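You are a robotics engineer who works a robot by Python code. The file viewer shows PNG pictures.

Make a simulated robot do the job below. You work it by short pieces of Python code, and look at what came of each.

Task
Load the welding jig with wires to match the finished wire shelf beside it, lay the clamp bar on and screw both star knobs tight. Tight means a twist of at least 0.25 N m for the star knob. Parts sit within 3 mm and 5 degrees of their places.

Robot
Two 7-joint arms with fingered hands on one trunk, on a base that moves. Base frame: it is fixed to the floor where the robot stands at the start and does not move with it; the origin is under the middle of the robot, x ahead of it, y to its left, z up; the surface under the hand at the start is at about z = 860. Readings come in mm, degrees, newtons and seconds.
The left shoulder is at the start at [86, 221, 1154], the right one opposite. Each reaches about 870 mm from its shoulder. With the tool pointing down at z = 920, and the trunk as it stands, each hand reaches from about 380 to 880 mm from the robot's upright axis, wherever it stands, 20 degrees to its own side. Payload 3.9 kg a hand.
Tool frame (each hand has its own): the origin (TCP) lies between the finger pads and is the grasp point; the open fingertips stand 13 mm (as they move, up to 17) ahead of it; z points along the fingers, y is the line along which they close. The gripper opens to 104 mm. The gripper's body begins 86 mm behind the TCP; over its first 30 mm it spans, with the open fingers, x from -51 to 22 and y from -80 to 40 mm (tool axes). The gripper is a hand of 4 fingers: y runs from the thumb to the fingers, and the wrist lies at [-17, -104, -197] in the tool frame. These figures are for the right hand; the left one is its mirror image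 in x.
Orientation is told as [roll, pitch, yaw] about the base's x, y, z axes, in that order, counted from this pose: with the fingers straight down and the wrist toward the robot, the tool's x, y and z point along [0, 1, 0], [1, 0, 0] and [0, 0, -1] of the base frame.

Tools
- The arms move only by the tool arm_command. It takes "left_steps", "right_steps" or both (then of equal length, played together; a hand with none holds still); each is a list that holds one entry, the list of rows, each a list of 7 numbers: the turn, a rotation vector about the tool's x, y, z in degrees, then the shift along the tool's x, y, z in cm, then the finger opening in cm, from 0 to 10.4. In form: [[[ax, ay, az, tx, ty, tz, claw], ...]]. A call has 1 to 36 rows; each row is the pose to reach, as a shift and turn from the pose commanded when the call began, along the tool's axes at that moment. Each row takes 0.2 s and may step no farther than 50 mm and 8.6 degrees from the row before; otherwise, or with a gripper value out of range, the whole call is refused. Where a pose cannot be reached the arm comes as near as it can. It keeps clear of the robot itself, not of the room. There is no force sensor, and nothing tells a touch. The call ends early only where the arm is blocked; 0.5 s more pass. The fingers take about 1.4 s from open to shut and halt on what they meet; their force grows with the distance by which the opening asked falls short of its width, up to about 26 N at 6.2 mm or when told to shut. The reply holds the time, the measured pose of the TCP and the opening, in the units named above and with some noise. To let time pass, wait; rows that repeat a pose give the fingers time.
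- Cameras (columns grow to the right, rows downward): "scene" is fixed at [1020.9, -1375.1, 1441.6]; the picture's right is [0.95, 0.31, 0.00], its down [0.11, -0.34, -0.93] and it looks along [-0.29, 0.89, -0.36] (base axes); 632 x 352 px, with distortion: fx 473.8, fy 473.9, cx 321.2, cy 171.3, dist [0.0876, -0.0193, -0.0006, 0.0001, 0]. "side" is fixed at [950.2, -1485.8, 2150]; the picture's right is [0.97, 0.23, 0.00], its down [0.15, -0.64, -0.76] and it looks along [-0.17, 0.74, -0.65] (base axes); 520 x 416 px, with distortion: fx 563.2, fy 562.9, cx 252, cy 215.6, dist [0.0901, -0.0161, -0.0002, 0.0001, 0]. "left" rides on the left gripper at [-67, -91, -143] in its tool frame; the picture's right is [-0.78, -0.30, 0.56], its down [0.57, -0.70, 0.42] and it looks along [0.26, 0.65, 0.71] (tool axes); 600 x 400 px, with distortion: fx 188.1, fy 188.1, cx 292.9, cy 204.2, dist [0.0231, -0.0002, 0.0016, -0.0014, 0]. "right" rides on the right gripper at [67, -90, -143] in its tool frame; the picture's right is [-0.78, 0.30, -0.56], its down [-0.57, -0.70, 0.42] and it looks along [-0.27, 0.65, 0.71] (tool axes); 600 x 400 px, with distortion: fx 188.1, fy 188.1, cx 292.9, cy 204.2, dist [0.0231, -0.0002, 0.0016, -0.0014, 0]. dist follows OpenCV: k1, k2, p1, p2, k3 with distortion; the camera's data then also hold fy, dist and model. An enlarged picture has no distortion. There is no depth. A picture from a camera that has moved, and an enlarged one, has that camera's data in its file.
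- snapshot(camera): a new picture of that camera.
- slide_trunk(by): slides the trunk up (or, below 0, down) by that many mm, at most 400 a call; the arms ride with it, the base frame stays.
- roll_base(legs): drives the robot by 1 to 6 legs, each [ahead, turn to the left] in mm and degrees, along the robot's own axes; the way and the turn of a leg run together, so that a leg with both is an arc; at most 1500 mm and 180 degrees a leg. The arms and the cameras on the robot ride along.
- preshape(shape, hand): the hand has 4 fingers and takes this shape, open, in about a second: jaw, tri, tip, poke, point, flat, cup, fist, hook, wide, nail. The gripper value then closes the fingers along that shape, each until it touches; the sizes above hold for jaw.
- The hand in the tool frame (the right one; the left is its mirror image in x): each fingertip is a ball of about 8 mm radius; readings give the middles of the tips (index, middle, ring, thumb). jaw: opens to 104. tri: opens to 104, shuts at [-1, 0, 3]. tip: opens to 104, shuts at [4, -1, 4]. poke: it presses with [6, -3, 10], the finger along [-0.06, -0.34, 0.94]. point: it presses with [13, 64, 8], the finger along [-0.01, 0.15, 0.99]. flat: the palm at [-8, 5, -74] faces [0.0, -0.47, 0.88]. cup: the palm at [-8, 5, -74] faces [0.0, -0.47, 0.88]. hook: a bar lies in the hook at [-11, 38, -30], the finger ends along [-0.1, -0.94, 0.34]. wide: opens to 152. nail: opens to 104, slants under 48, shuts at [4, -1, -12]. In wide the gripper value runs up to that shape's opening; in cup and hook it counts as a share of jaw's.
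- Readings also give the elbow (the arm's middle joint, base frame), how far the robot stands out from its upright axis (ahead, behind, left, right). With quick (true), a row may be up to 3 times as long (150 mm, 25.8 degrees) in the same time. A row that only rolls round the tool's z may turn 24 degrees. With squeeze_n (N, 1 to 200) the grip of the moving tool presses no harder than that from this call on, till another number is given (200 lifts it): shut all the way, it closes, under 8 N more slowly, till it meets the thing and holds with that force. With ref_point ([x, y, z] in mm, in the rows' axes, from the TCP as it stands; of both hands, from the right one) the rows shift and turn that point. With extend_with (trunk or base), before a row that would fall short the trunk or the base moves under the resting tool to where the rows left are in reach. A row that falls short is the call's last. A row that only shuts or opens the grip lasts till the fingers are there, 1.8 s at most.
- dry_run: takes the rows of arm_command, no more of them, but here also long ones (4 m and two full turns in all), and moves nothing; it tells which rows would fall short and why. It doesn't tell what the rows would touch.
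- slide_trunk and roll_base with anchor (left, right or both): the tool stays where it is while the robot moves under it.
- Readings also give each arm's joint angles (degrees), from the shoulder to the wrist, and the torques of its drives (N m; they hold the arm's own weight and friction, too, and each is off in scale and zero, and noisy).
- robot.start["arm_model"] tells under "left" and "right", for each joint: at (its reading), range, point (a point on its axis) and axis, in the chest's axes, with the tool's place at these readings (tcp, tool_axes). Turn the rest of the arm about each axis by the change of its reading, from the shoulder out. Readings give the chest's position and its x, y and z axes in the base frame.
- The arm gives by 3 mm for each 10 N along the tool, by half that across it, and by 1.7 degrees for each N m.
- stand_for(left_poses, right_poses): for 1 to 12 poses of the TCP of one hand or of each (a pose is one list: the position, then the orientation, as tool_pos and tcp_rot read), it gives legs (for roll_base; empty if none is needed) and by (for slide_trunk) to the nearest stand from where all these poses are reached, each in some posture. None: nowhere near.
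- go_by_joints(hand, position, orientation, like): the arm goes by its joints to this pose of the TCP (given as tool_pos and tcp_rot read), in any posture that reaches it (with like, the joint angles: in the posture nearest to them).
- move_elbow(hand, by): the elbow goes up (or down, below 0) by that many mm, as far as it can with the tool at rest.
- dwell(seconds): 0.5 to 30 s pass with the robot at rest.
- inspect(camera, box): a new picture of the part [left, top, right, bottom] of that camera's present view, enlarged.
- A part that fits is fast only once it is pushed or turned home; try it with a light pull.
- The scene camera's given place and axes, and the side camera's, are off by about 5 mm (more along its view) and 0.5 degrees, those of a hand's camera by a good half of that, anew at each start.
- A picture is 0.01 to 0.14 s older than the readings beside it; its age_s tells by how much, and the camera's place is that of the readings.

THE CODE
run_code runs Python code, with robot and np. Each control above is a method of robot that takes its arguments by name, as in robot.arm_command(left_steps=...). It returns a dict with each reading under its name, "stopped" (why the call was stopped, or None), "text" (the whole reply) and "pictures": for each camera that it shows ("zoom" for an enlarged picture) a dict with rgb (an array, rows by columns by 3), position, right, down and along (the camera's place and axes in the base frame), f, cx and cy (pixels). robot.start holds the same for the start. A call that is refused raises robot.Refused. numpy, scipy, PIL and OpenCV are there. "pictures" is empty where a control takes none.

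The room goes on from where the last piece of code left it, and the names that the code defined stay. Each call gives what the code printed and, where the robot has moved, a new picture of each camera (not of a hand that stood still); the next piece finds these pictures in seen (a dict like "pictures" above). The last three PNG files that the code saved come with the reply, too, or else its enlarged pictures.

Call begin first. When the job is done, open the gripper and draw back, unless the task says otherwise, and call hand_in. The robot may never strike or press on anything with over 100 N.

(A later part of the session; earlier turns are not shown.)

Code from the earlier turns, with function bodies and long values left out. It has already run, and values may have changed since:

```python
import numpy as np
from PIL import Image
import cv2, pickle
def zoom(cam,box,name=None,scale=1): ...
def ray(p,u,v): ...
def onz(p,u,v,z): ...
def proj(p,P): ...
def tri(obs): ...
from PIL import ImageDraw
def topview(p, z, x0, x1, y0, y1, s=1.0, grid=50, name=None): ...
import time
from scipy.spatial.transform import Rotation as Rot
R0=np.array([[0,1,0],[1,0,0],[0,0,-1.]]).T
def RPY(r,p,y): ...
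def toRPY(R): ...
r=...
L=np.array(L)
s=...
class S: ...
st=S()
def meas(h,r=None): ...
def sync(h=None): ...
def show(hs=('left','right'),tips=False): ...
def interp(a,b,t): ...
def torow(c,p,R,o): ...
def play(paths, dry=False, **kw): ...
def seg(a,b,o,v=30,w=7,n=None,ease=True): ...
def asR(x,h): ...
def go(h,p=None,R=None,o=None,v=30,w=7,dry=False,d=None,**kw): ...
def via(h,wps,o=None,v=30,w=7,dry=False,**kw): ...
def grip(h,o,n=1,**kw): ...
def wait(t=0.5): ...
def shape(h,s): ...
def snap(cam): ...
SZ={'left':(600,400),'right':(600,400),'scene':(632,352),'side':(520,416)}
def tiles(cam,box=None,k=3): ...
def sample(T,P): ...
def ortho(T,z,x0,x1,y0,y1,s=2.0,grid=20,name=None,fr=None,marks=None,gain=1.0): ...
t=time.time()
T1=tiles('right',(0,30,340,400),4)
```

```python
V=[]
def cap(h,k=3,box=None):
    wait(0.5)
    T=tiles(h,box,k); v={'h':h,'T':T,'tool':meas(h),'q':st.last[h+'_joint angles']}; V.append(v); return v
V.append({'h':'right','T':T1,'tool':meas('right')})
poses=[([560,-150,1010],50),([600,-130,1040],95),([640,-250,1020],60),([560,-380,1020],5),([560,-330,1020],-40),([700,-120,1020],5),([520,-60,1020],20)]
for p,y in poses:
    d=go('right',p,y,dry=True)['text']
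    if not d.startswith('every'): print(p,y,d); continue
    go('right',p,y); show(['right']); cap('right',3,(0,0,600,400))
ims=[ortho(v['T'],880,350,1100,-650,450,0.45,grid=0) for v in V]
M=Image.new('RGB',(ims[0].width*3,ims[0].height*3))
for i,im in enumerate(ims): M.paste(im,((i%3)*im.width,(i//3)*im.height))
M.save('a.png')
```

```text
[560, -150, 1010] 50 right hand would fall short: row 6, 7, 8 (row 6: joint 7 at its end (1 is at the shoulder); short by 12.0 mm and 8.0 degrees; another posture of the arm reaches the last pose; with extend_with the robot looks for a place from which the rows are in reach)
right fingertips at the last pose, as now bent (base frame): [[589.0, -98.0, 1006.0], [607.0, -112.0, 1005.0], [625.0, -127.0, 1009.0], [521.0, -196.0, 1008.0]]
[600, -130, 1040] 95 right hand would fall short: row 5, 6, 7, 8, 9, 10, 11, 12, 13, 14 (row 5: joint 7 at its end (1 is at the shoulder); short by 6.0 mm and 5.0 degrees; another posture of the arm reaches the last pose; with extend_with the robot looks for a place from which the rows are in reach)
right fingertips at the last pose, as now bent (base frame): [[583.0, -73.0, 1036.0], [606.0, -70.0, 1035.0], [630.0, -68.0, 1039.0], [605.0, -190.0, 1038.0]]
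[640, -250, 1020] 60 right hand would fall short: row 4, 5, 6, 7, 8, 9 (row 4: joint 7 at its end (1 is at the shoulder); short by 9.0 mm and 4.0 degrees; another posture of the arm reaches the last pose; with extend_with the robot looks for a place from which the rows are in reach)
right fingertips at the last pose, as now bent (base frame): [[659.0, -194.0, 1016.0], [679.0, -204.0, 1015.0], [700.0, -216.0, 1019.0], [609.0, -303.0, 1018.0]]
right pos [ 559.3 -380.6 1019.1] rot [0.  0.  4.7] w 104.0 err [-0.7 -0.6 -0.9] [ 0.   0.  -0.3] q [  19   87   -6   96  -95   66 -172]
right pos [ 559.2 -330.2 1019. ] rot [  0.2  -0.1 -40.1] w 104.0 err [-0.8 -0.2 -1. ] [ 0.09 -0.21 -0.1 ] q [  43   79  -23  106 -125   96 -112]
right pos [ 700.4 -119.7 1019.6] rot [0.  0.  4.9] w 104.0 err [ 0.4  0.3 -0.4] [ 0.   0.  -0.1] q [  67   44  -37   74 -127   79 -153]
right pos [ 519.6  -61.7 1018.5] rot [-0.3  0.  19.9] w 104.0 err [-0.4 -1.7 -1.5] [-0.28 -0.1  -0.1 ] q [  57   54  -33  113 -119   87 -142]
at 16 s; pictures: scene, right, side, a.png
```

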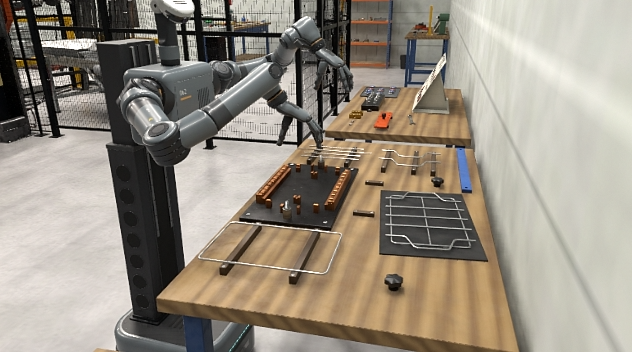

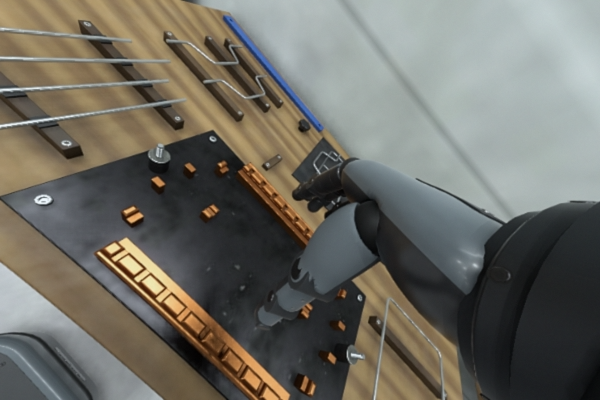

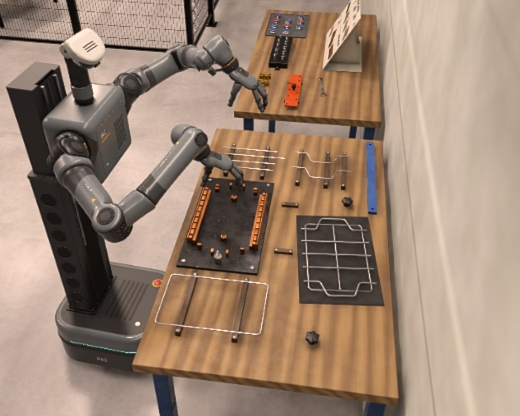

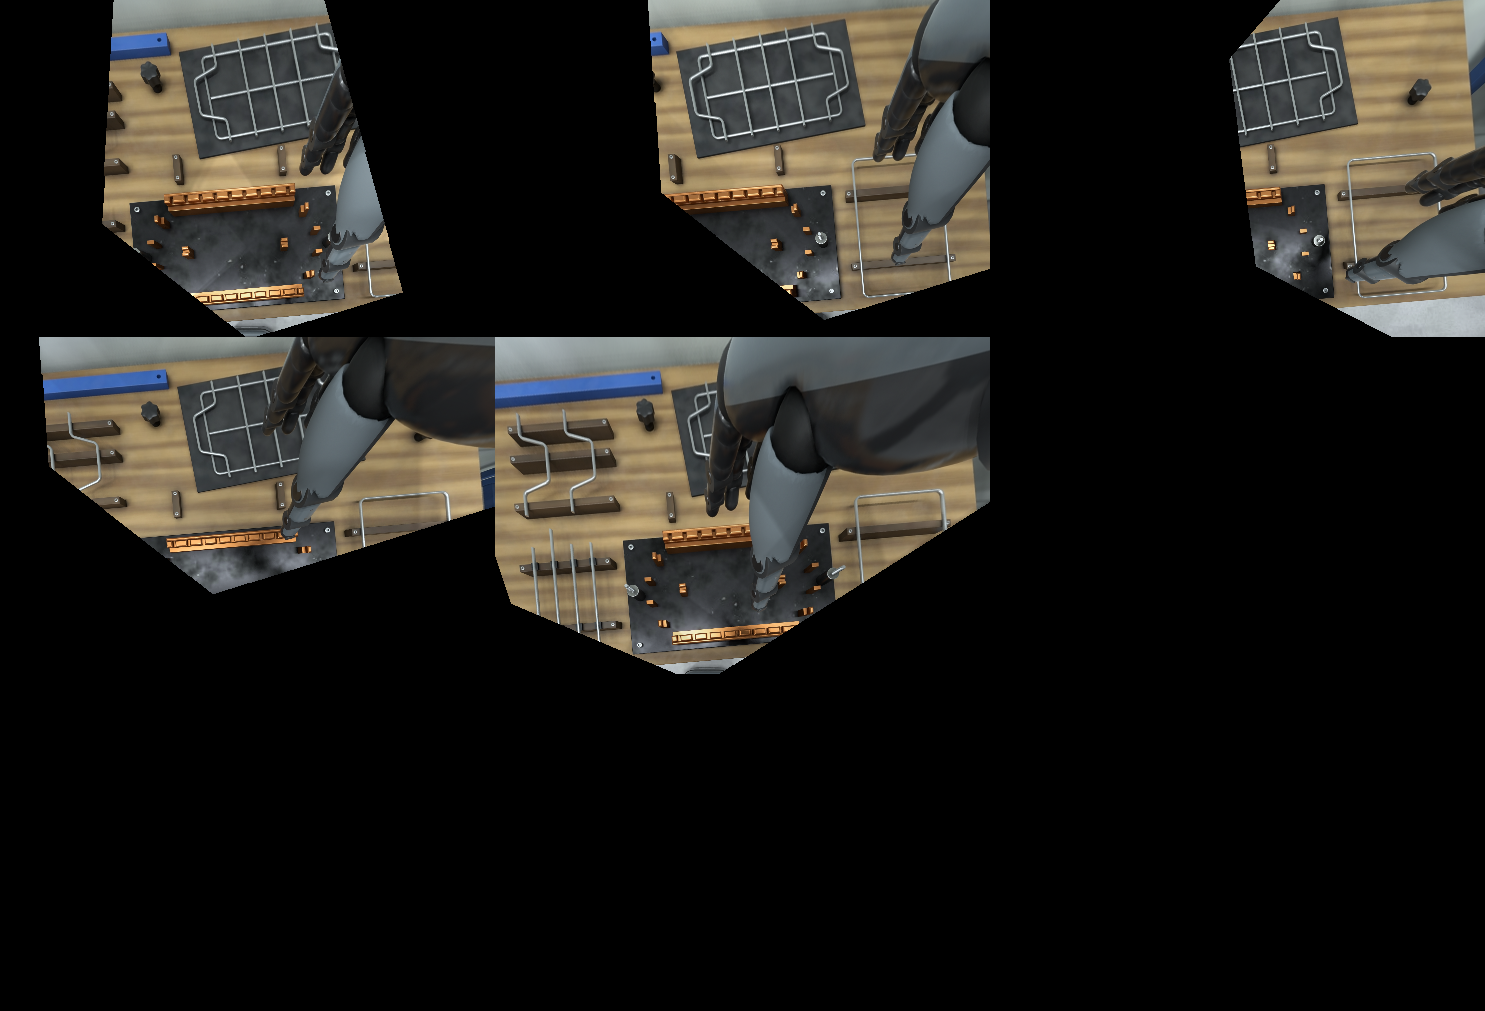

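```python
from scipy.optimize import least_squares
AM=robot.start['arm_model']
def _rod(a,t):
    K=np.array([[0,-a[2],a[1]],[a[2],0,-a[0]],[-a[1],a[0],0]]); return np.eye(3)+np.sin(t)*K+(1-np.cos(t))*K@K
MD={h:dict(at=np.array(AM[h]['at']),rg=np.array(AM[h]['range']),pt=np.array(AM[h]['point']),ax=np.array([np.array(a)/np.linalg.norm(a) for a in AM[h]['axis']]),tcp=np.array(AM[h]['tcp']),R=np.array(AM[h]['tool_axes']).T) for h in AM}
def fk(h,q,full=False):
    m=MD[h]; R=np.eye(3); t=np.zeros(3); pts=[];axs=[]
    for i in range(7):
        pts.append(R@m['pt'][i]+t); axs.append(R@m['ax'][i])
        Ri=_rod(m['ax'][i],np.radians(q[i]-m['at'][i])); t=R@(m['pt'][i]-Ri@m['pt'][i])+t; R=R@Ri
    p=R@m['tcp']+t; RR=R@m['R']
    return (p,RR,np.array(pts),np.array(axs)) if full else (p,RR)
def chest(r=None):
    r=r or st.last; return np.array(r['chest position'],float),np.array(r['chest axes'],float).T
def mkchest(x,y,hd,z): return np.array([x,y,z],float),Rot.from_euler('z',hd,degrees=True).as_matrix()
def ik(h,p,R,q0,C=None,it=60,center=0.0):
    C=C or chest(); pc=C[1].T@(np.array(p,float)-C[0]); Rc=C[1].T@R; q=np.array(q0,float); rg=MD[h]['rg']
    mid=rg.mean(1); half=(rg[:,1]-rg[:,0])/2
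    for k in range(it):
        P,RR,pts,axs=fk(h,q,True)
        e=np.concatenate([pc-P,200*Rot.from_matrix(Rc@RR.T).as_rotvec()])
        J=np.vstack([np.cross(axs,P-pts).T,200*axs.T])
        if np.linalg.norm(e)<0.05 and (center==0 or k>25): break
        free=np.ones(7,bool)
        for _ in range(3):
            Jf=J*free; Ji=Jf.T@np.linalg.inv(Jf@Jf.T+25*np.eye(6)); dq=np.degrees(Ji@e)
            if center and k<it-8:
                g=-center*half*((q-mid)/half)**7; dq+=((np.eye(7)-Ji@Jf)@g)*free
            bad=((q+dq<rg[:,0])&(q<=rg[:,0]+1e-6))|((q+dq>rg[:,1])&(q>=rg[:,1]-1e-6))
            if not (bad&free).any(): break
            free&=~bad
        dq*=min(1,20/max(1e-9,np.abs(dq).max())); q=np.clip(q+dq,rg[:,0],rg[:,1])
    P,RR=fk(h,q); err=np.linalg.norm(np.concatenate([pc-P,200*Rot.from_matrix(Rc@RR.T).as_rotvec()]))
    return q,err
def margin(h,q): rg=MD[h]['rg']; return float(np.min(np.minimum(q-rg[:,0],rg[:,1]-q)))
def elbow(h,q,C=None):
    C=C or chest(); return C[0]+C[1]@fk(h,q,True)[2][3]
for h in ['left','right']:
    p,R=fk(h,st.last[h+'_joint angles']);C=chest(); print(C[0]+C[1]@p,toRPY(C[1]@R),meas(h)[0],elbow(h,st.last[h+'_joint angles']),st.last[h+'_elbow'])
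def sweep(h,p,q0,y0,C=None,step=15,rng=300):
    out={}
    for sg in (1,-1):
        q=np.array(q0,float)
        for y in np.arange(y0,y0+sg*rng,sg*step):
            q,e=ik(h,p,RPY(0,0,y),q,C,center=0.3)
            if e>1: break
            out[y]=q.copy()
    for y in sorted(out): print(y,np.round(out[y]).astype(int),'m',round(margin(h,out[y])),'elb',np.round(elbow(h,out[y],C)))
sweep('left',[560,150,910],st.last['left_joint angles'],0)
print()
q=np.array(st.last['left_joint angles']); q[4]-=180;q[5]*=-1;q[6]-=180
sweep('left',[560,150,910],q,0)
print(st.last['chest position'])
```

```text
[ 531.94  246.25 1136.24] [-0.05 -0.08 -0.02] [ 531.1  247.8 1135.2] [ 205.4   484.8  1171.05] [205.5, 482.2, 1170.8]
[ 519.43  -61.54 1019.9 ] [-0.15  0.09 19.92] [ 519.7  -61.7 1018.7] [ 301.5  -407.93 1096.36] [304.4, -408.2, 1095.9]
-225 [  93   39  -94   81  111 -110 -168] m 4 elb [ 369.  289. 1205.]
-210 [  92   39  -92   75  117 -110 -157] m 5 elb [ 370.  287. 1200.]
-195 [  91   39  -90   71  122 -109 -146] m 6 elb [ 370.  292. 1193.]
-180 [  88   41  -85   69  125 -107 -134] m 8 elb [ 367.  305. 1183.]
-165 [  83   44  -78   70  125 -104 -120] m 11 elb [ 360.  325. 1170.]
-150 [  77   48  -70   73  124 -100 -106] m 15 elb [ 349.  349. 1152.]
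-135 [ 70  51 -61  79 120 -95 -92] m 20 elb [ 334.  373. 1131.]
-120 [ 62  54 -52  86 115 -89 -78] m 26 elb [ 314.  395. 1108.]
-105 [ 55  56 -44  93 109 -83 -63] m 32 elb [ 293.  413. 1088.]
-90 [ 49  59 -41 101 103 -75 -47] m 40 elb [ 272.  431. 1080.]
-75 [ 49  66 -45 108  98 -63 -31] m 36 elb [ 255.  450. 1097.]
-60 [ 51  72 -52 115  89 -53 -10] m 29 elb [ 242.  463. 1120.]
-45 [ 51  74 -55 121  73 -50  15] m 23 elb [ 234.  469. 1125.]
-30 [ 49  73 -56 124  58 -54  38] m 20 elb [ 232.  469. 1118.]
-15 [ 48  71 -57 126  46 -63  57] m 18 elb [ 239.  463. 1108.]
0 [ 48  67 -58 126  40 -75  73] m 18 elb [ 251.  452. 1093.]
15 [ 60  67 -70 126  40 -82  92] m 18 elb [ 275.  440. 1124.]
30 [ 74  65 -83 124  47 -87 111] m 20 elb [ 300.  419. 1163.]
45 [ 84  60 -92 121  57 -92 127] m 23 elb [ 320.  392. 1193.]
60 [ 92  55 -98 116  68 -95 141] m 20 elb [ 336.  363. 1218.]
75 [ 100   50 -104  110   82  -95  153] m 19 elb [ 347.  330. 1244.]
90 [ 110   42 -115  102   99  -90  162] m 10 elb [ 350.  284. 1281.]
105 [ 118   33 -125   93  118  -85  166] m 6 elb [ 348.  232. 1305.]
120 [ 119   28 -130   84  131  -87  171] m 1 elb [ 349.  205. 1302.]
135 [ 121   19 -140   74  150  -87  172] m 0 elb [ 347.  165. 1298.]

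-30 [  83   78  -91  105  -93   37 -162] m 10 elb [ 254.  452. 1215.]
-15 [  89   77  -93  108 -108   44 -133] m 36 elb [ 263.  442. 1229.]
0 [  79   74  -80  110 -119   60 -115] m 34 elb [ 272.  441. 1200.]
15 [  91   69  -92  109 -119   66  -95] m 35 elb [ 293.  415. 1231.]
30 [  97   63  -97  106 -116   74  -80] m 38 elb [ 312.  388. 1244.]
45 [ 100   57 -101  101 -111   81  -68] m 34 elb [ 328.  361. 1253.]
60 [ 102   52 -104   95 -104   87  -57] m 28 elb [ 340.  335. 1257.]
75 [ 104   47 -107   88  -96   91  -47] m 24 elb [ 350.  311. 1258.]
90 [ 104   43 -110   80  -87   95  -38] m 20 elb [ 357.  292. 1254.]
105 [ 104   39 -112   72  -79   98  -30] m 17 elb [ 363.  278. 1247.]
120 [ 102   37 -113   65  -71  102  -21] m 13 elb [ 368.  269. 1237.]
135 [ 100   35 -114   59  -64  104  -12] m 11 elb [ 371.  265. 1225.]
150 [  98   35 -113   54  -57  106   -2] m 9 elb [ 373.  268. 1213.]
165 [  95   36 -112   50  -51  107    9] m 8 elb [ 373.  276. 1202.]
180 [  92   38 -109   50  -46  105   22] m 10 elb [ 371.  290. 1192.]
195 [  89   42 -105   51  -43  102   35] m 13 elb [ 365.  310. 1184.]
210 [ 86  47 -99  55 -42  96  48] m 19 elb [ 356.  335. 1176.]
225 [ 82  52 -93  61 -42  89  62] m 26 elb [ 342.  362. 1168.]
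240 [ 77  57 -87  67 -44  81  76] m 34 elb [ 325.  389. 1160.]
255 [ 73  62 -82  74 -46  71  89] m 44 elb [ 306.  412. 1156.]
270 [ 71  67 -81  82 -49  61 103] m 54 elb [ 287.  432. 1160.]
285 [ 74  73 -86  89 -50  49 118] m 54 elb [ 272.  444. 1179.]
[0.1, -0.4, 1146.3]
at 16 s; pictures: none, as the robot has not moved
```

```python
go('right',[520,-260,1180],5)
q,e=ik('right',[520,-260,1180],RPY(0,0,20),[50,80,-20,127,77,-90,54],center=0.3); print(q,e)
def gbj(h,p,rpy,like=None):
    kw={} if like is None else {'like':[float(x) for x in like]}
    st.last=robot.go_by_joints(hand=h,position=[float(x) for x in p],orientation=[float(x) for x in rpy],**kw)
    st.cmd[h]=(np.array(p,float),RPY(*rpy)); show([h])
gbj('right',[520,-260,1180],[0,0,20],q)
print(st.last['text'])
```

```text
[ 57.59  94.29 -23.25 121.25  98.55 -78.13  28.6 ] 0.008468157477406396
right pos [ 520.6 -261.4 1179.5] rot [ 0.  -0.1 19.7] w 104.1 err [ 0.6 -1.4 -0.5] [ 0.03 -0.09 -0.3 ] q [ 58  95 -24 121  99 -78  29]
clock: 23.5
left_tool_pos: [530.9, 247.7, 1135.3]
left_tcp_rot: [0.0, -0.1, -0.1]
left_gripper_width: 104.0
left_shape: jaw
left_fingertips: [[-12.2, 58.7, 3.0], [11.7, 60.0, 4.0], [35.1, 60.1, 0.0], [-0.4, -60.1, 1.5]]
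left_joint angles: [50.0, 81.7, -19.7, 127.4, 76.2, -90.5, 53.8]
left_joint torques: [11.36, 4.62, 8.31, -1.27, -1.27, 0.58, 0.01]
left_elbow: [207.7, 484.6, 1170.3]
right_tool_pos: [520.6, -261.4, 1179.5]
right_tcp_rot: [0.0, -0.1, 19.7]
right_gripper_width: 104.1
right_shape: jaw
right_fingertips: [[12.0, 58.9, 2.9], [-11.3, 60.1, 4.1], [-34.8, 59.6, 0.1], [0.1, -60.3, 1.1]]
right_joint angles: [58.2, 95.1, -23.7, 121.4, 99.2, -77.9, 28.7]
right_joint torques: [11.18, 6.25, 8.38, -3.02, -0.97, 0.57, 0.04]
right_elbow: [160.8, -490.8, 1225.8]
trunk travel left (down, up): [-604.0, 336.0]
robot x, y, heading: [-1.2, -0.6, 0.3]
stands out: [609.0, 235.0, 558.0, 562.0]
chest position: [0.7, 0.8, 1149.5]
chest axes: [[1.0, 0.0, 0.0], [0.0, 1.0, 0.0], [0.0, 0.0, 1.0]]
at 23 s; pictures: scene, right, side
```

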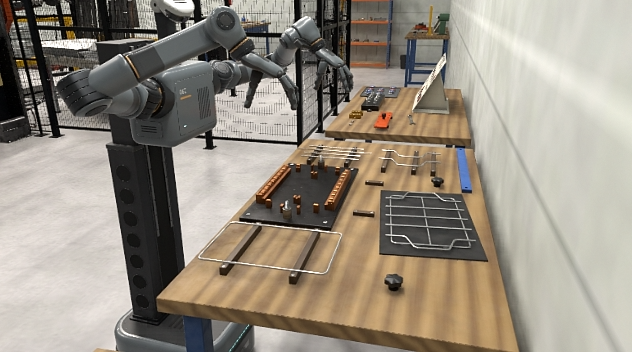

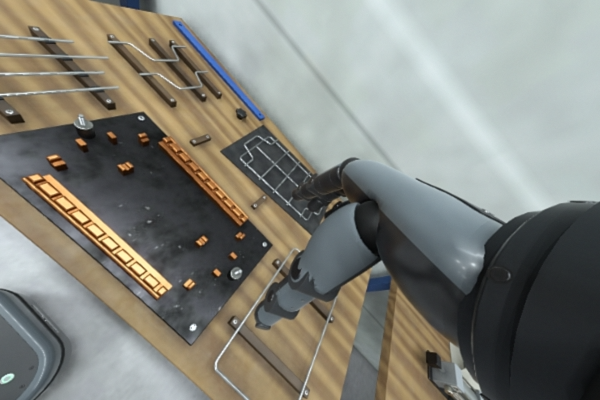

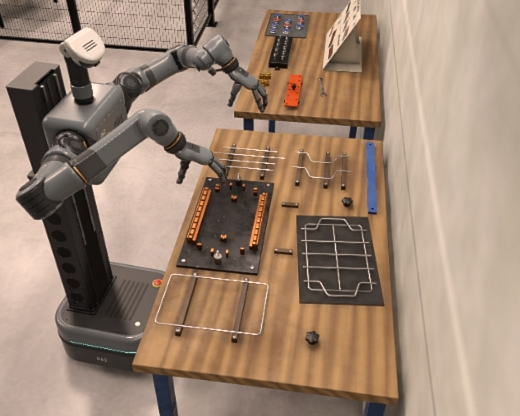

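```python
def tour(h,poses):
    for p,y in poses:
        d=go(h,p,y,dry=True)['text']
        if not d.startswith('every'): print(p,y,d[:200]); continue
        go(h,p,y); show([h]); cap(h,3,(0,0,600,400))
tour('right',[([560,-170,1020],50),([600,-130,1030],95),([640,-280,1020],100),([600,-430,1020],60),([560,-250,1020],140),([600,-250,1060],[-20,20,30])])
go('right',[480,-380,1130],30)
tour('left',[([560,200,1020],5),([540,30,1020],-10),([600,30,1020],-50),([600,0,1030],-90),([620,130,1020],-130),([620,250,1020],-85),([560,230,1020],45),([760,250,1030],-30),([620,100,1060],[20,20,-30])])
go('left',[530,280,1130],-20)
print(len(V))
```

```text
right pos [ 560.9 -171.4 1019.9] rot [-0.1  0.1 50.1] w 104.1 err [ 0.9 -1.4 -0.1] [-0.14 -0.01  0.1 ] q [ 51  74 -36 118  90 -66   3]
right pos [ 599.8 -128.9 1029.3] rot [ 0.  -0.1 94.9] w 104.1 err [-0.2  1.1 -0.7] [ 0.1   0.01 -0.1 ] q [ 65  52 -38  86 107 -89 -48]
right pos [ 639.5 -280.7 1019.5] rot [ -0.1  -0.2 100.1] w 104.1 err [-0.5 -0.7 -0.5] [ 0.21 -0.06  0.1 ] q [  69   52  -36   58  108 -104  -75]
right pos [ 600.4 -428.6 1020.3] rot [ 0.2 -0.1 60.2] w 104.1 err [0.4 1.4 0.3] [0.19 0.12 0.2 ] q [ 50  78 -29  75 112 -84 -52]
right pos [ 559.2 -250.5 1020.5] rot [ -0.2   0.  140.1] w 104.1 err [-0.8 -0.5  0.5] [ 0.15 -0.13  0.1 ] q [  75   61  -55   75  126 -112  -99]
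right pos [ 600.8 -249.4 1059.4] rot [-20.1  20.1  29.9] w 104.1 err [ 0.8  0.6 -0.6] [-0.13  0.04 -0.07] q [ 81  73 -65 108  79 -84  14]
left pos [ 561.6  199.3 1020.6] rot [0.2 0.4 4.9] w 103.7 err [ 1.6 -0.7  0.6] [ 0.16  0.42 -0.1 ] q [ 47  70 -38 128  54 -87  66]
left pos [ 542.2   27.8 1019.3] rot [ 0.  -0.1 -9.9] w 103.7 err [ 2.2 -2.2 -0.7] [-0.02 -0.1   0.1 ] q [ 62  48 -52 124  48 -92  69]
left pos [ 601.2   30.3 1019.9] rot [ -0.2   0.2 -49.8] w 103.7 err [ 1.2  0.3 -0.1] [0.02 0.28 0.2 ] q [ 63  48 -46 106  72 -72  15]
left pos [ 601.1   -0.7 1029.4] rot [  0.1  -0.3 -90.1] w 103.7 err [ 1.1 -0.7 -0.6] [-0.3 -0.1 -0.1] q [ 70  37 -42  86  96 -82 -33]
left pos [ 621.4  128.6 1021.6] rot [   0.1   -0.5 -130.1] w 103.7 err [ 1.4 -1.4  1.6] [-0.45  0.25 -0.1 ] q [  78   35  -41   56  108 -112  -86]
left pos [ 619.8  248.1 1021.1] rot [ -0.1  -0.2 -85. ] w 103.7 err [-0.2 -1.9  1.1] [-0.21  0.08 -0.  ] q [ 63  63 -39  80 112 -88 -55]
left pos [ 561.3  227.7 1020.3] rot [ 0.1  0.3 45.2] w 103.7 err [ 1.3 -2.3  0.3] [-0.14  0.28  0.2 ] q [  63   70  -54  124   55 -107  105]
left pos [ 761.1  249.1 1030.1] rot [ -0.2   0.3 -29.8] w 103.7 err [ 1.1 -0.9  0.1] [-0.02  0.36  0.2 ] q [ 74  52 -51  63  84 -66  -6]
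left pos [ 620.6  100.3 1061.2] rot [ 20.2  20.  -29.7] w 103.7 err [0.6 0.3 1.2] [ 0.16 -0.09  0.23] q [ 86  49 -65  96  73 -92  24]
20
at 70 s; pictures: scene, right, left, side, 406_zoom.png, 407_zoom.png, 408_zoom.png
```

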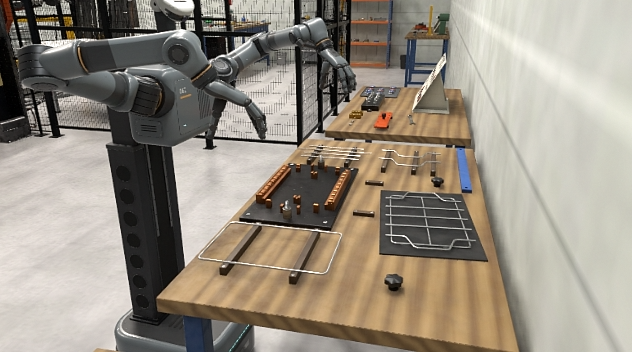

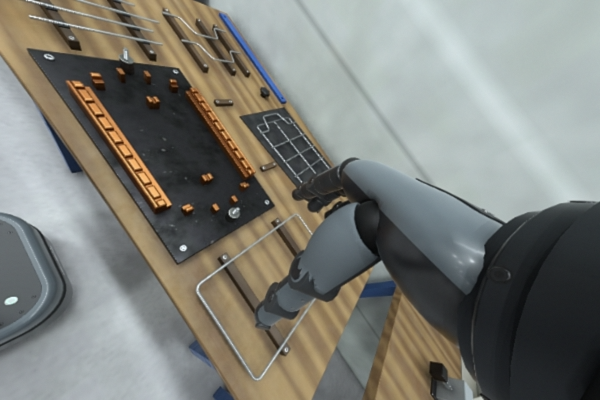

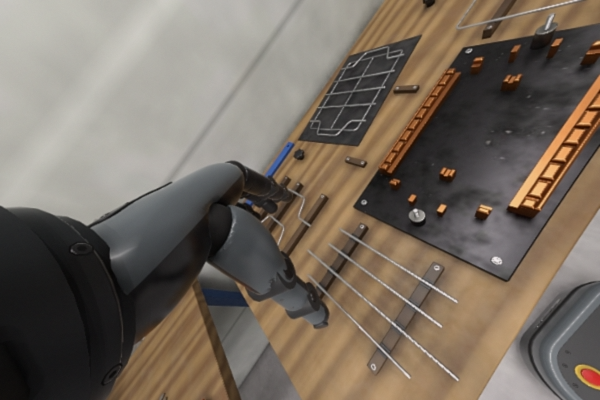

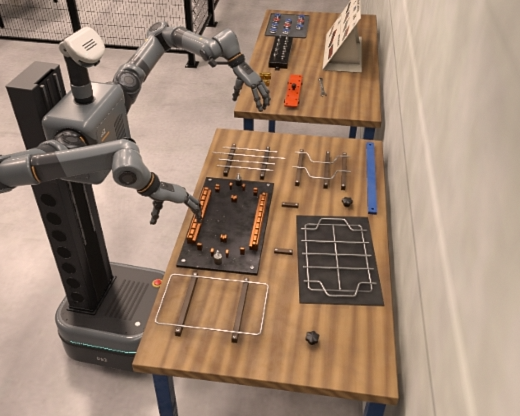

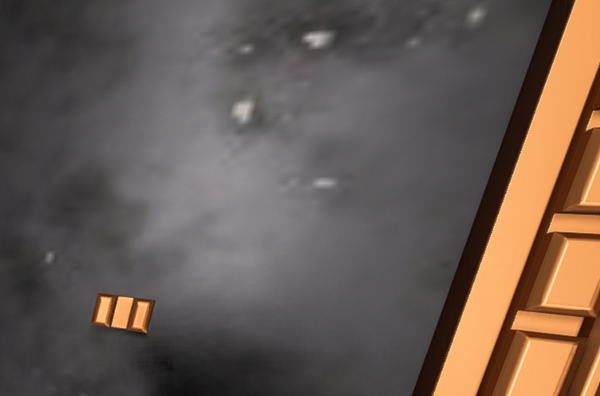

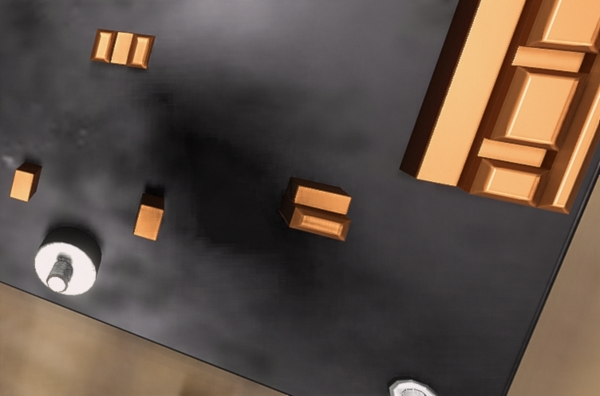

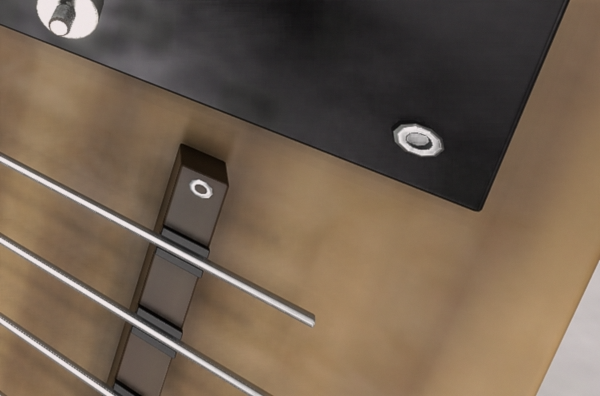

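```python
F0={'j1':(625,136,877),'j2':(661,-275,877),'j3':(452,-293,877),'j4':(412,118,877),
's1':(749,52,873),'s2':(702,48,873),'s3':(771,-178,873),'s4':(723,-182,873),
'f1':(662,-333,881),'f2':(681,-550,881),'f3':(505,-347,881),'f4':(523,-563,881),
'w1':(576,363,881),'w2':(593,179,881),'w3':(437,350,881),'w4':(455,166,881),
'b1':(878,389,881),'b2':(895,187,881),'b3':(814,385,881),'b4':(832,181,881),'b5':(710,375,881),'b6':(728,172,881)}
F={k:np.array(v,float) for k,v in F0.items()}
def patch(T,c,half,s):
    n=int(2*half*s); a=half-(np.arange(n)+.5)/s
    Y,X=np.meshgrid(c[1]+a,c[0]+a); P=np.stack([X.ravel(),Y.ravel(),np.full(X.size,c[2])],1)
    TT=[p for p in T if (lambda uv:(-150<uv[0]<p['rgb'].shape[1]+150) and (-150<uv[1]<p['rgb'].shape[0]+150))(proj(p,c)[0])]
    return sample(TT,P).reshape(n,n,3)
def sheet(ims,nc,name,labels=None):
    h,w=ims[0].shape[:2]; nr=int(np.ceil(len(ims)/nc)); M=Image.new('RGB',((w+2)*nc,(h+2)*nr),(255,255,255)); d=ImageDraw.Draw(M)
    for i,a in enumerate(ims):
        M.paste(Image.fromarray(np.clip(a,0,255).astype(np.uint8)),((i%nc)*(w+2),(i//nc)*(h+2)))
        if labels: d.text(((i%nc)*(w+2)+2,(i//nc)*(h+2)+2),str(labels[i]),fill=(255,255,0))
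    M.save(name)
ims=[patch(v['T'],F[k],20,1.6) for k in F for v in V]
sheet(ims,len(V),'a.png')
```

```text
at 70 s; pictures: a.png
```

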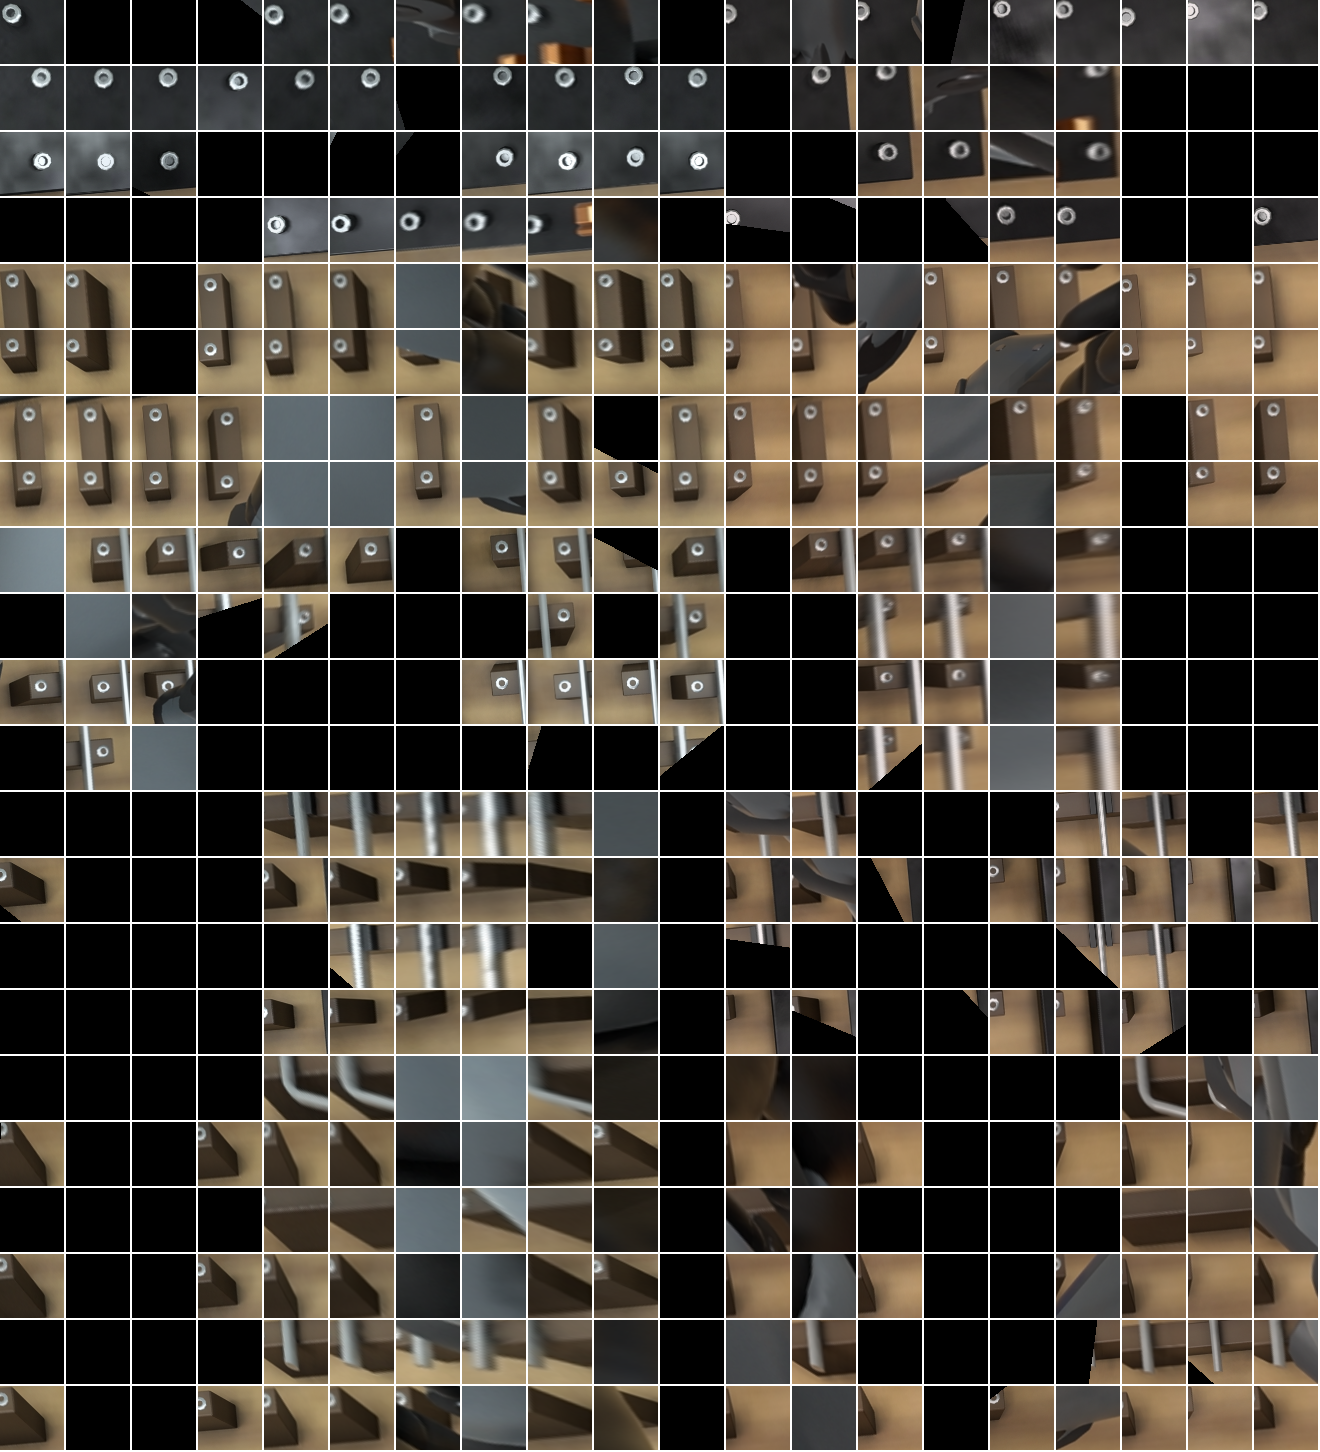

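```python
off={'j1':(12,15),'j2':(13,-4),'j3':(3,-5),'j4':(5,12),'s1':(10,14),'s2':(11,14),'s3':(9,2),'s4':(10,2),'f1':(8,-4),'f2':(7,-4),'f3':(4,-4),'f4':(5,-3),
'w1':(12,24),'w2':(11,21),'w3':(6,23),'w4':(7,20),'b1':(16,25),'b2':(15,21),'b3':(14,25),'b4':(13,21),'b5':(13,25),'b6':(12,21)}
for k in F: F[k]=np.array(F0[k],float)+[off[k][0],off[k][1],0]
def ringT(ro,ri,s,half):
    n=int(2*half*s)|1; a=(np.arange(n)-(n-1)/2)/s; r=np.hypot(*np.meshgrid(a,a))
    t=np.where(r<ri,0.35,np.where(r<ro,1.,0.15)).astype(np.float32); return cv2.GaussianBlur(t,(0,0),0.4*s)
def findring(T,c,big,win=7,s=5):
    ro,ri=(5.6,2.9) if big else (3.7,1.9); th=ro+1.8; t=ringT(ro,ri,s,th); half=win+th
    a=patch(T,c,half,s); g=a.min(2).astype(np.float32)
    if (a.sum(2)==0).mean()>0.25: return None,0
    m=cv2.matchTemplate(g,t,cv2.TM_CCOEFF_NORMED); _,sc,_,(u,v)=cv2.minMaxLoc(m)
    if not(0<u<m.shape[1]-1 and 0<v<m.shape[0]-1): return None,0
    if (a[v:v+t.shape[0],u:u+t.shape[1]].sum(2)==0).any(): return None,0
    du=0.5*(m[v,u-1]-m[v,u+1])/(m[v,u-1]-2*m[v,u]+m[v,u+1]); dv=0.5*(m[v-1,u]-m[v+1,u])/(m[v-1,u]-2*m[v,u]+m[v+1,u])
    uu=u+du+(t.shape[1]-1)/2; vv=v+dv+(t.shape[0]-1)/2
    return np.array([c[0]+half-(vv+.5)/s,c[1]+half-(uu+.5)/s,c[2]]),sc
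def camM(p): 
    M=np.stack([p['right'],p['down'],p['along']],1); U,_,Vt=np.linalg.svd(M); return U@Vt
OB=[]
for k in F:
    for i,v in enumerate(V):
        X,sc=findring(v['T'],F[k],k[0]=='j')
        if X is None or sc<0.72: continue
        p=v['T'][0]; d=X-p['position']; L=np.linalg.norm(d)
        if -d[2]/L<0.55: continue
        OB.append((k,i,camM(p).T@d/L,sc))
print(len(OB)); 
from collections import Counter
print(Counter(o[0] for o in OB),Counter(o[1] for o in OB))
def bundle(OB,F,V):
    ks=sorted({o[0] for o in OB}); ki={k:i for i,k in enumerate(ks)}; nv=len(V)
    C0=[(np.array(v['T'][0]['position']),camM(v['T'][0])) for v in V]
    def unpack(x): return x[:12].reshape(2,6),x[12:12+6*nv].reshape(nv,6),x[12+6*nv:].reshape(-1,3)
    def cams(m,e):
        out=[]
        for i,v in enumerate(V):
            mm=m[0 if v['h']=='left' else 1]; o,M=C0[i]
            o=o+M@mm[:3]; M=M@Rot.from_rotvec(np.radians(mm[3:])).as_matrix()
            E=Rot.from_rotvec(np.radians(e[i,3:])).as_matrix(); t=v['tool'][0]
            out.append((t+E@(o-t)+e[i,:3],E@M))
        return out
    def res(x):
        m,e,X=unpack(x); C=cams(m,e); r=[]
        for k,i,d,sc in OB:
            o,M=C[i]; w=M.T@(X[ki[k]]-o); L=np.linalg.norm(w); r.append((w-L*d)/(0.15*L/300+0.05))
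        return np.concatenate([np.ravel(r),(m/[3,3,3,.4,.4,.4]).ravel(),(e/[.5,.5,.5,.12,.12,.12]).ravel(),((X-[F[k] for k in ks])/20).ravel()])
    x0=np.concatenate([np.zeros(12+6*nv),np.ravel([F[k] for k in ks])])
    s=least_squares(res,x0,loss='soft_l1',f_scale=2); m,e,X=unpack(s.x)
    cov=np.linalg.inv(s.jac.T@s.jac); print('mount',m,'sd',np.sqrt(np.diag(cov))[:12])
    rr=np.linalg.norm(res(s.x)[:3*len(OB)].reshape(-1,3),axis=1); print('res med/max',np.median(rr),rr.max(),'e sd',e.std(0))
    return m,e,dict(zip(ks,X)),cams(m,e)
m,e,Fx,C=bundle(OB,F,V)
for k in Fx: print(k,Fx[k])
print(e)
```

```text
143
Counter({'j2': 12, 's1': 12, 's2': 11, 'w2': 11, 's4': 10, 'j1': 9, 'j3': 9, 's3': 9, 'f1': 9, 'f3': 9, 'w4': 8, 'b6': 7, 'j4': 6, 'b4': 6, 'b2': 4, 'f2': 2, 'w1': 2, 'b3': 2, 'b5': 2, 'f4': 1, 'w3': 1, 'b1': 1}) Counter({17: 12, 19: 11, 0: 9, 4: 9, 3: 9, 10: 9, 5: 8, 18: 8, 11: 7, 16: 7, 1: 7, 8: 7, 13: 6, 2: 6, 12: 6, 15: 5, 6: 5, 7: 4, 9: 4, 14: 4})
mount [[ 0.98 -2.44 -0.66  0.01  0.4   0.17]
 [-0.62 -1.09  2.99 -0.07 -0.06 -0.12]] sd [0.65 0.53 0.69 0.07 0.08 0.06 0.63 0.51 0.67 0.07 0.07 0.06]
res med/max 0.2104705550242789 1.0211751140971945 e sd [0.44 0.66 0.27 0.07 0.05 0.05]
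b1 [891.07 413.29 878.16]
b2 [908.06 206.67 880.03]
b3 [824.3  405.93 880.65]
b4 [843.12 200.88 879.93]
b5 [720.71 398.09 879.07]
b6 [738.24 191.58 879.99]
f1 [ 669.13 -335.93  880.1 ]
f2 [ 688.21 -551.13  880.23]
f3 [ 509.98 -350.06  880.11]
f4 [ 528.95 -564.95  880.29]
j1 [636.38 150.5  875.41]
j2 [ 674.12 -278.27  875.51]
j3 [ 455.16 -297.73  875.67]
j4 [417.02 131.3  875.44]
s1 [757.5   65.61 871.9 ]
s2 [711.62  61.55 871.83]
s3 [ 778.36 -173.76  872.05]
s4 [ 732.48 -177.81  872.03]
w1 [585.57 385.47 879.7 ]
w2 [601.88 199.69 879.94]
w3 [445.89 372.87 879.88]
w4 [462.3  187.48 879.89]
[[-0.71  0.85 -0.03  0.16  0.02  0.08]
 [-0.06 -0.07 -0.03 -0.02  0.03  0.01]
 [-0.42  0.02 -0.04  0.01  0.05  0.03]
 [ 0.45  1.14  0.03  0.09 -0.02  0.02]
 [ 0.18  0.26 -0.18  0.03 -0.02  0.01]
 [ 0.16  0.03 -0.33  0.02 -0.01 -0.02]
 [ 0.08  1.12 -0.17  0.09 -0.01 -0.01]
 [-0.09  0.06  0.5  -0.    0.03 -0.04]
 [ 0.43 -0.73 -0.31 -0.12 -0.05 -0.07]
 [ 0.43  0.07  0.39  0.01 -0.09 -0.04]
 [ 0.01 -0.1   0.25 -0.04 -0.04  0.06]
 [-0.81 -0.44 -0.01 -0.05  0.07 -0.06]
 [-0.54  0.46  0.16  0.05  0.11  0.02]
 [-0.03 -1.73 -0.4  -0.05 -0.02  0.06]
 [ 0.11 -0.83  0.11 -0.11  0.   -0.01]
 [-0.28  0.26 -0.35  0.05  0.03 -0.01]
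 [ 0.91  0.33 -0.08  0.07 -0.06  0.07]
 [-0.58 -0.19 -0.17 -0.01  0.11  0.05]
 [ 0.6  -0.59  0.22 -0.09 -0.07 -0.07]
 [ 0.1  -0.19  0.54 -0.03  0.01 -0.09]]
at 70 s; pictures: none, as the robot has not moved
```

```python
MNT={'left':m[0].copy(),'right':m[1].copy()}
def setcam(p,o,M):
    q=dict(p); q['position']=np.array(o); q['right'],q['down'],q['along']=M[:,0],M[:,1],M[:,2]; return q
for v,(o,M) in zip(V,C): v['C']=[setcam(p,o,M) for p in v['T']]
JO=np.mean([Fx[k] for k in ['j1','j2','j3','j4']],0); JO[2]=0
d=Fx['j1']-Fx['j2']+Fx['j4']-Fx['j3']; TH=np.degrees(np.arctan2(-d[0],d[1])); print(JO,TH)
RJ=Rot.from_euler('z',TH,degrees=True).as_matrix()
def J(*P):
    P=np.array(P[0] if len(P)==1 else P,float); return P@RJ.T+JO
def toJ(P): return (np.array(P,float)-JO)@RJ
for k in Fx: print(k,toJ(Fx[k]))
for i,v in enumerate(V): print(i,v['h'],toJ(v['C'][0]['position']))
ortho(V[19]['C'],900,-135,135,-30,240,4,grid=10,name='a.png',fr=J)
ortho(V[0]['C'],900,-135,135,-240,30,4,grid=10,name='b.png',fr=J)
```

```text
[545.67 -73.55   0.  ] 5.055010817807282
b1 [386.95 454.51 878.16]
b2 [385.67 247.2  880.03]
b3 [319.79 453.06 880.65]
b4 [320.48 247.16 879.93]
b5 [215.92 454.38 879.07]
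b6 [215.19 247.13 879.99]
f1 [  99.86 -272.24  880.1 ]
f2 [  99.9  -488.28  880.23]
f3 [ -59.91 -272.29  880.11]
f4 [ -59.95 -488.02  880.29]
j1 [110.1  215.18 875.41]
j2 [ 109.91 -215.24  875.51]
j3 [-109.91 -215.33  875.67]
j4 [-110.1   215.39  875.44]
s1 [223.26 119.95 871.9 ]
s2 [177.21 119.95 871.83]
s3 [ 222.95 -120.32  872.05]
s4 [ 176.9  -120.32  872.03]
w1 [ 80.19 453.72 879.7 ]
w2 [ 80.06 267.22 879.94]
w3 [-60.06 453.48 879.88]
w4 [-60.04 267.36 879.89]
0 right [-125.39  -57.39 1170.44]
1 right [-101.08 -238.38 1159.17]
2 right [ -24.9  -147.83 1159.9 ]
3 right [  60.63    5.73 1160.18]
4 right [-127.45   57.   1161.29]
5 right [-103.09 -112.74 1161.03]
6 right [ -18.83 -148.78 1170.46]
7 right [  15.06 -308.56 1159.51]
8 right [ -83.35 -393.62 1161.09]
9 right [  11.24 -287.64 1160.3 ]
10 right [ -50.15  -98.44 1192.48]
11 left [ -50.18  203.18 1164.01]
12 left [-100.42   59.26 1162.18]
13 left [ -43.85  132.04 1164.31]
14 left [   0.5   164.11 1172.6 ]
15 left [ 106.55  307.54 1164.2 ]
16 left [  33.6   405.34 1164.72]
17 left [  16.33  190.71 1164.64]
18 left [ 128.88  298.72 1173.78]
19 left [ -14.36   99.57 1195.85]
at 70 s; pictures: a.png, b.png
```

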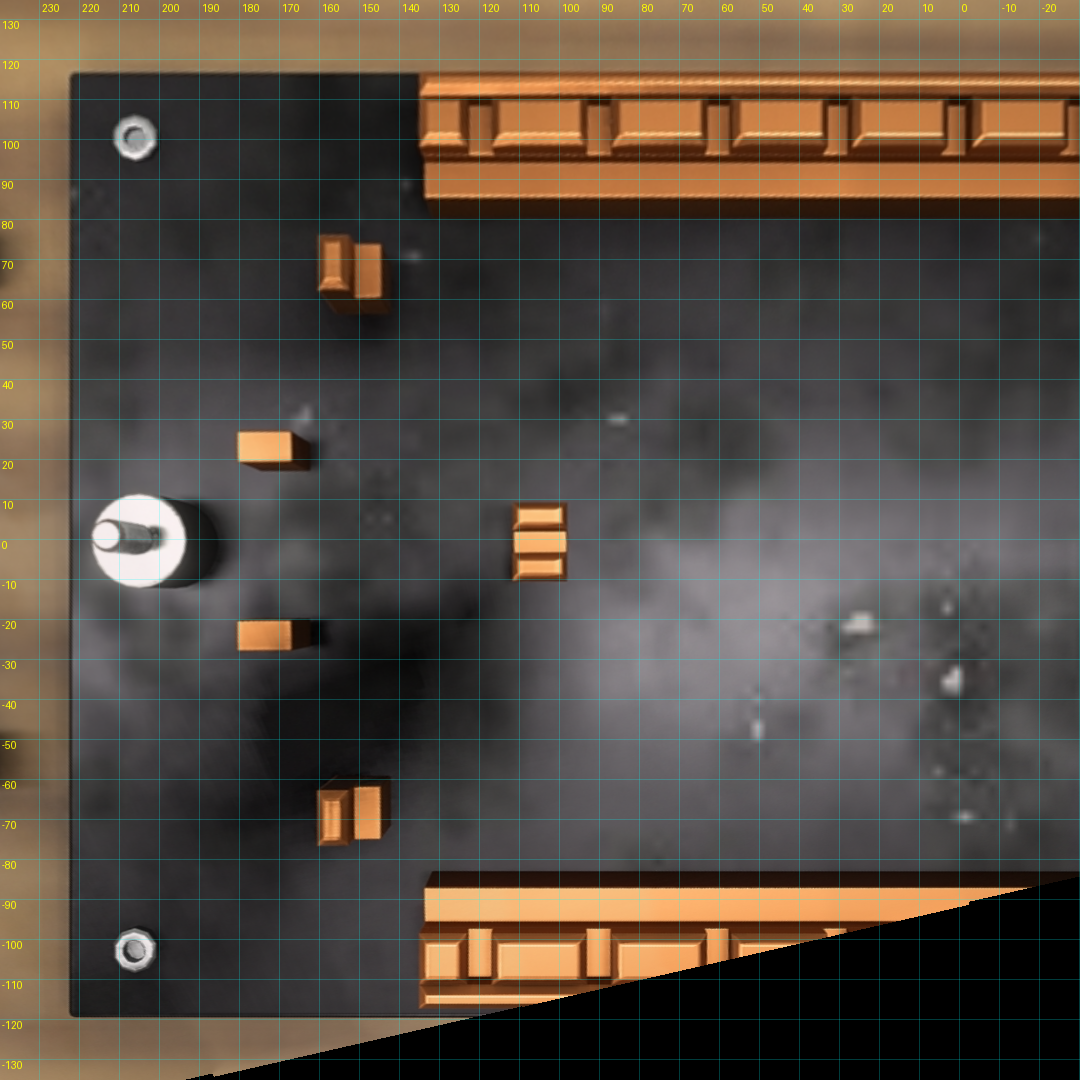

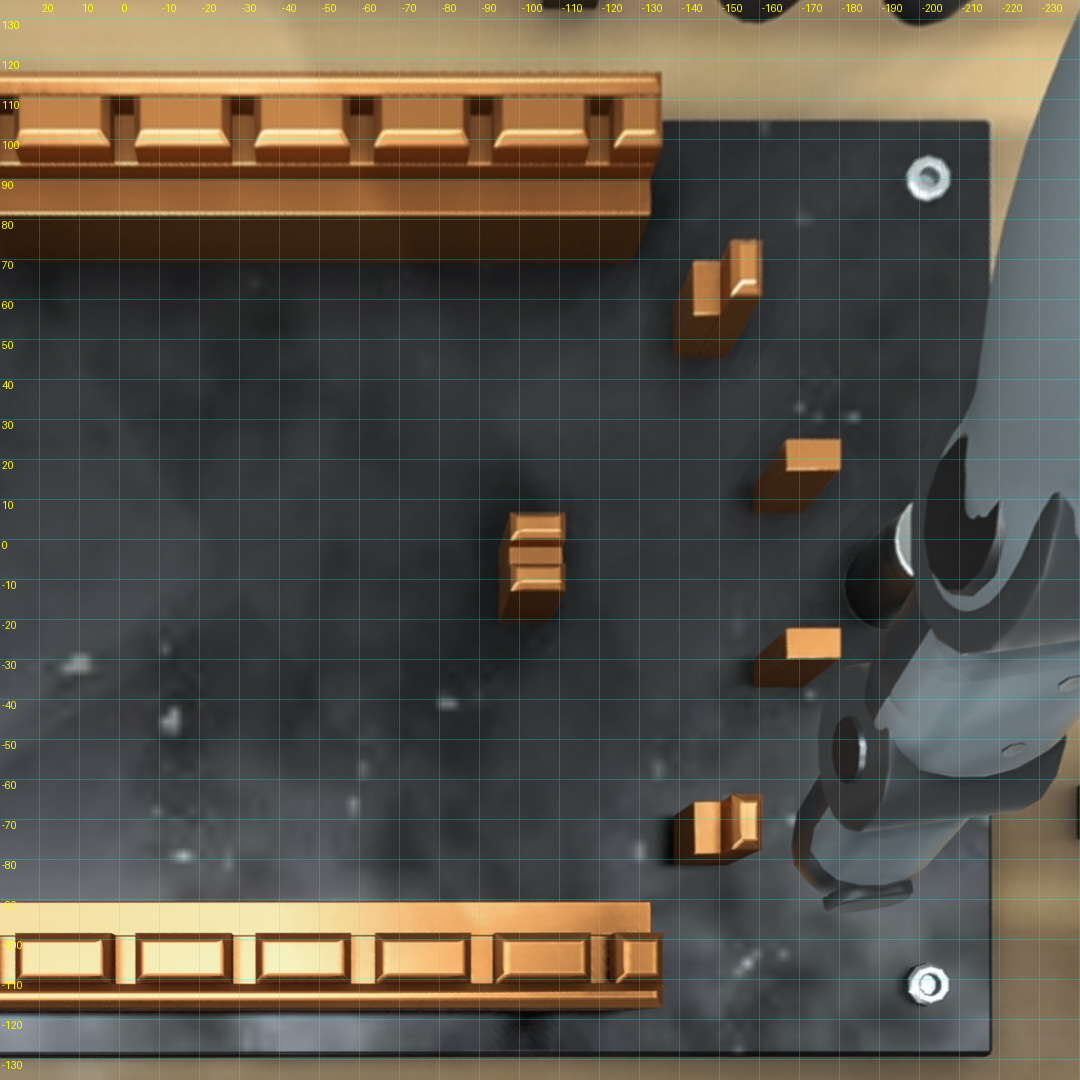

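```python
ortho(V[3]['C'],870,220,520,-270,160,3.2,grid=20,name='a.png',fr=J)
ortho(V[16]['C'],882.5,-160,160,240,480,3.5,grid=10,name='b.png',fr=J)
ortho(V[18]['C'],882.5,160,520,130,640,2.8,grid=20,name='c.png',fr=J)
```

```text
at 70 s; pictures: a.png, b.png, c.png
```

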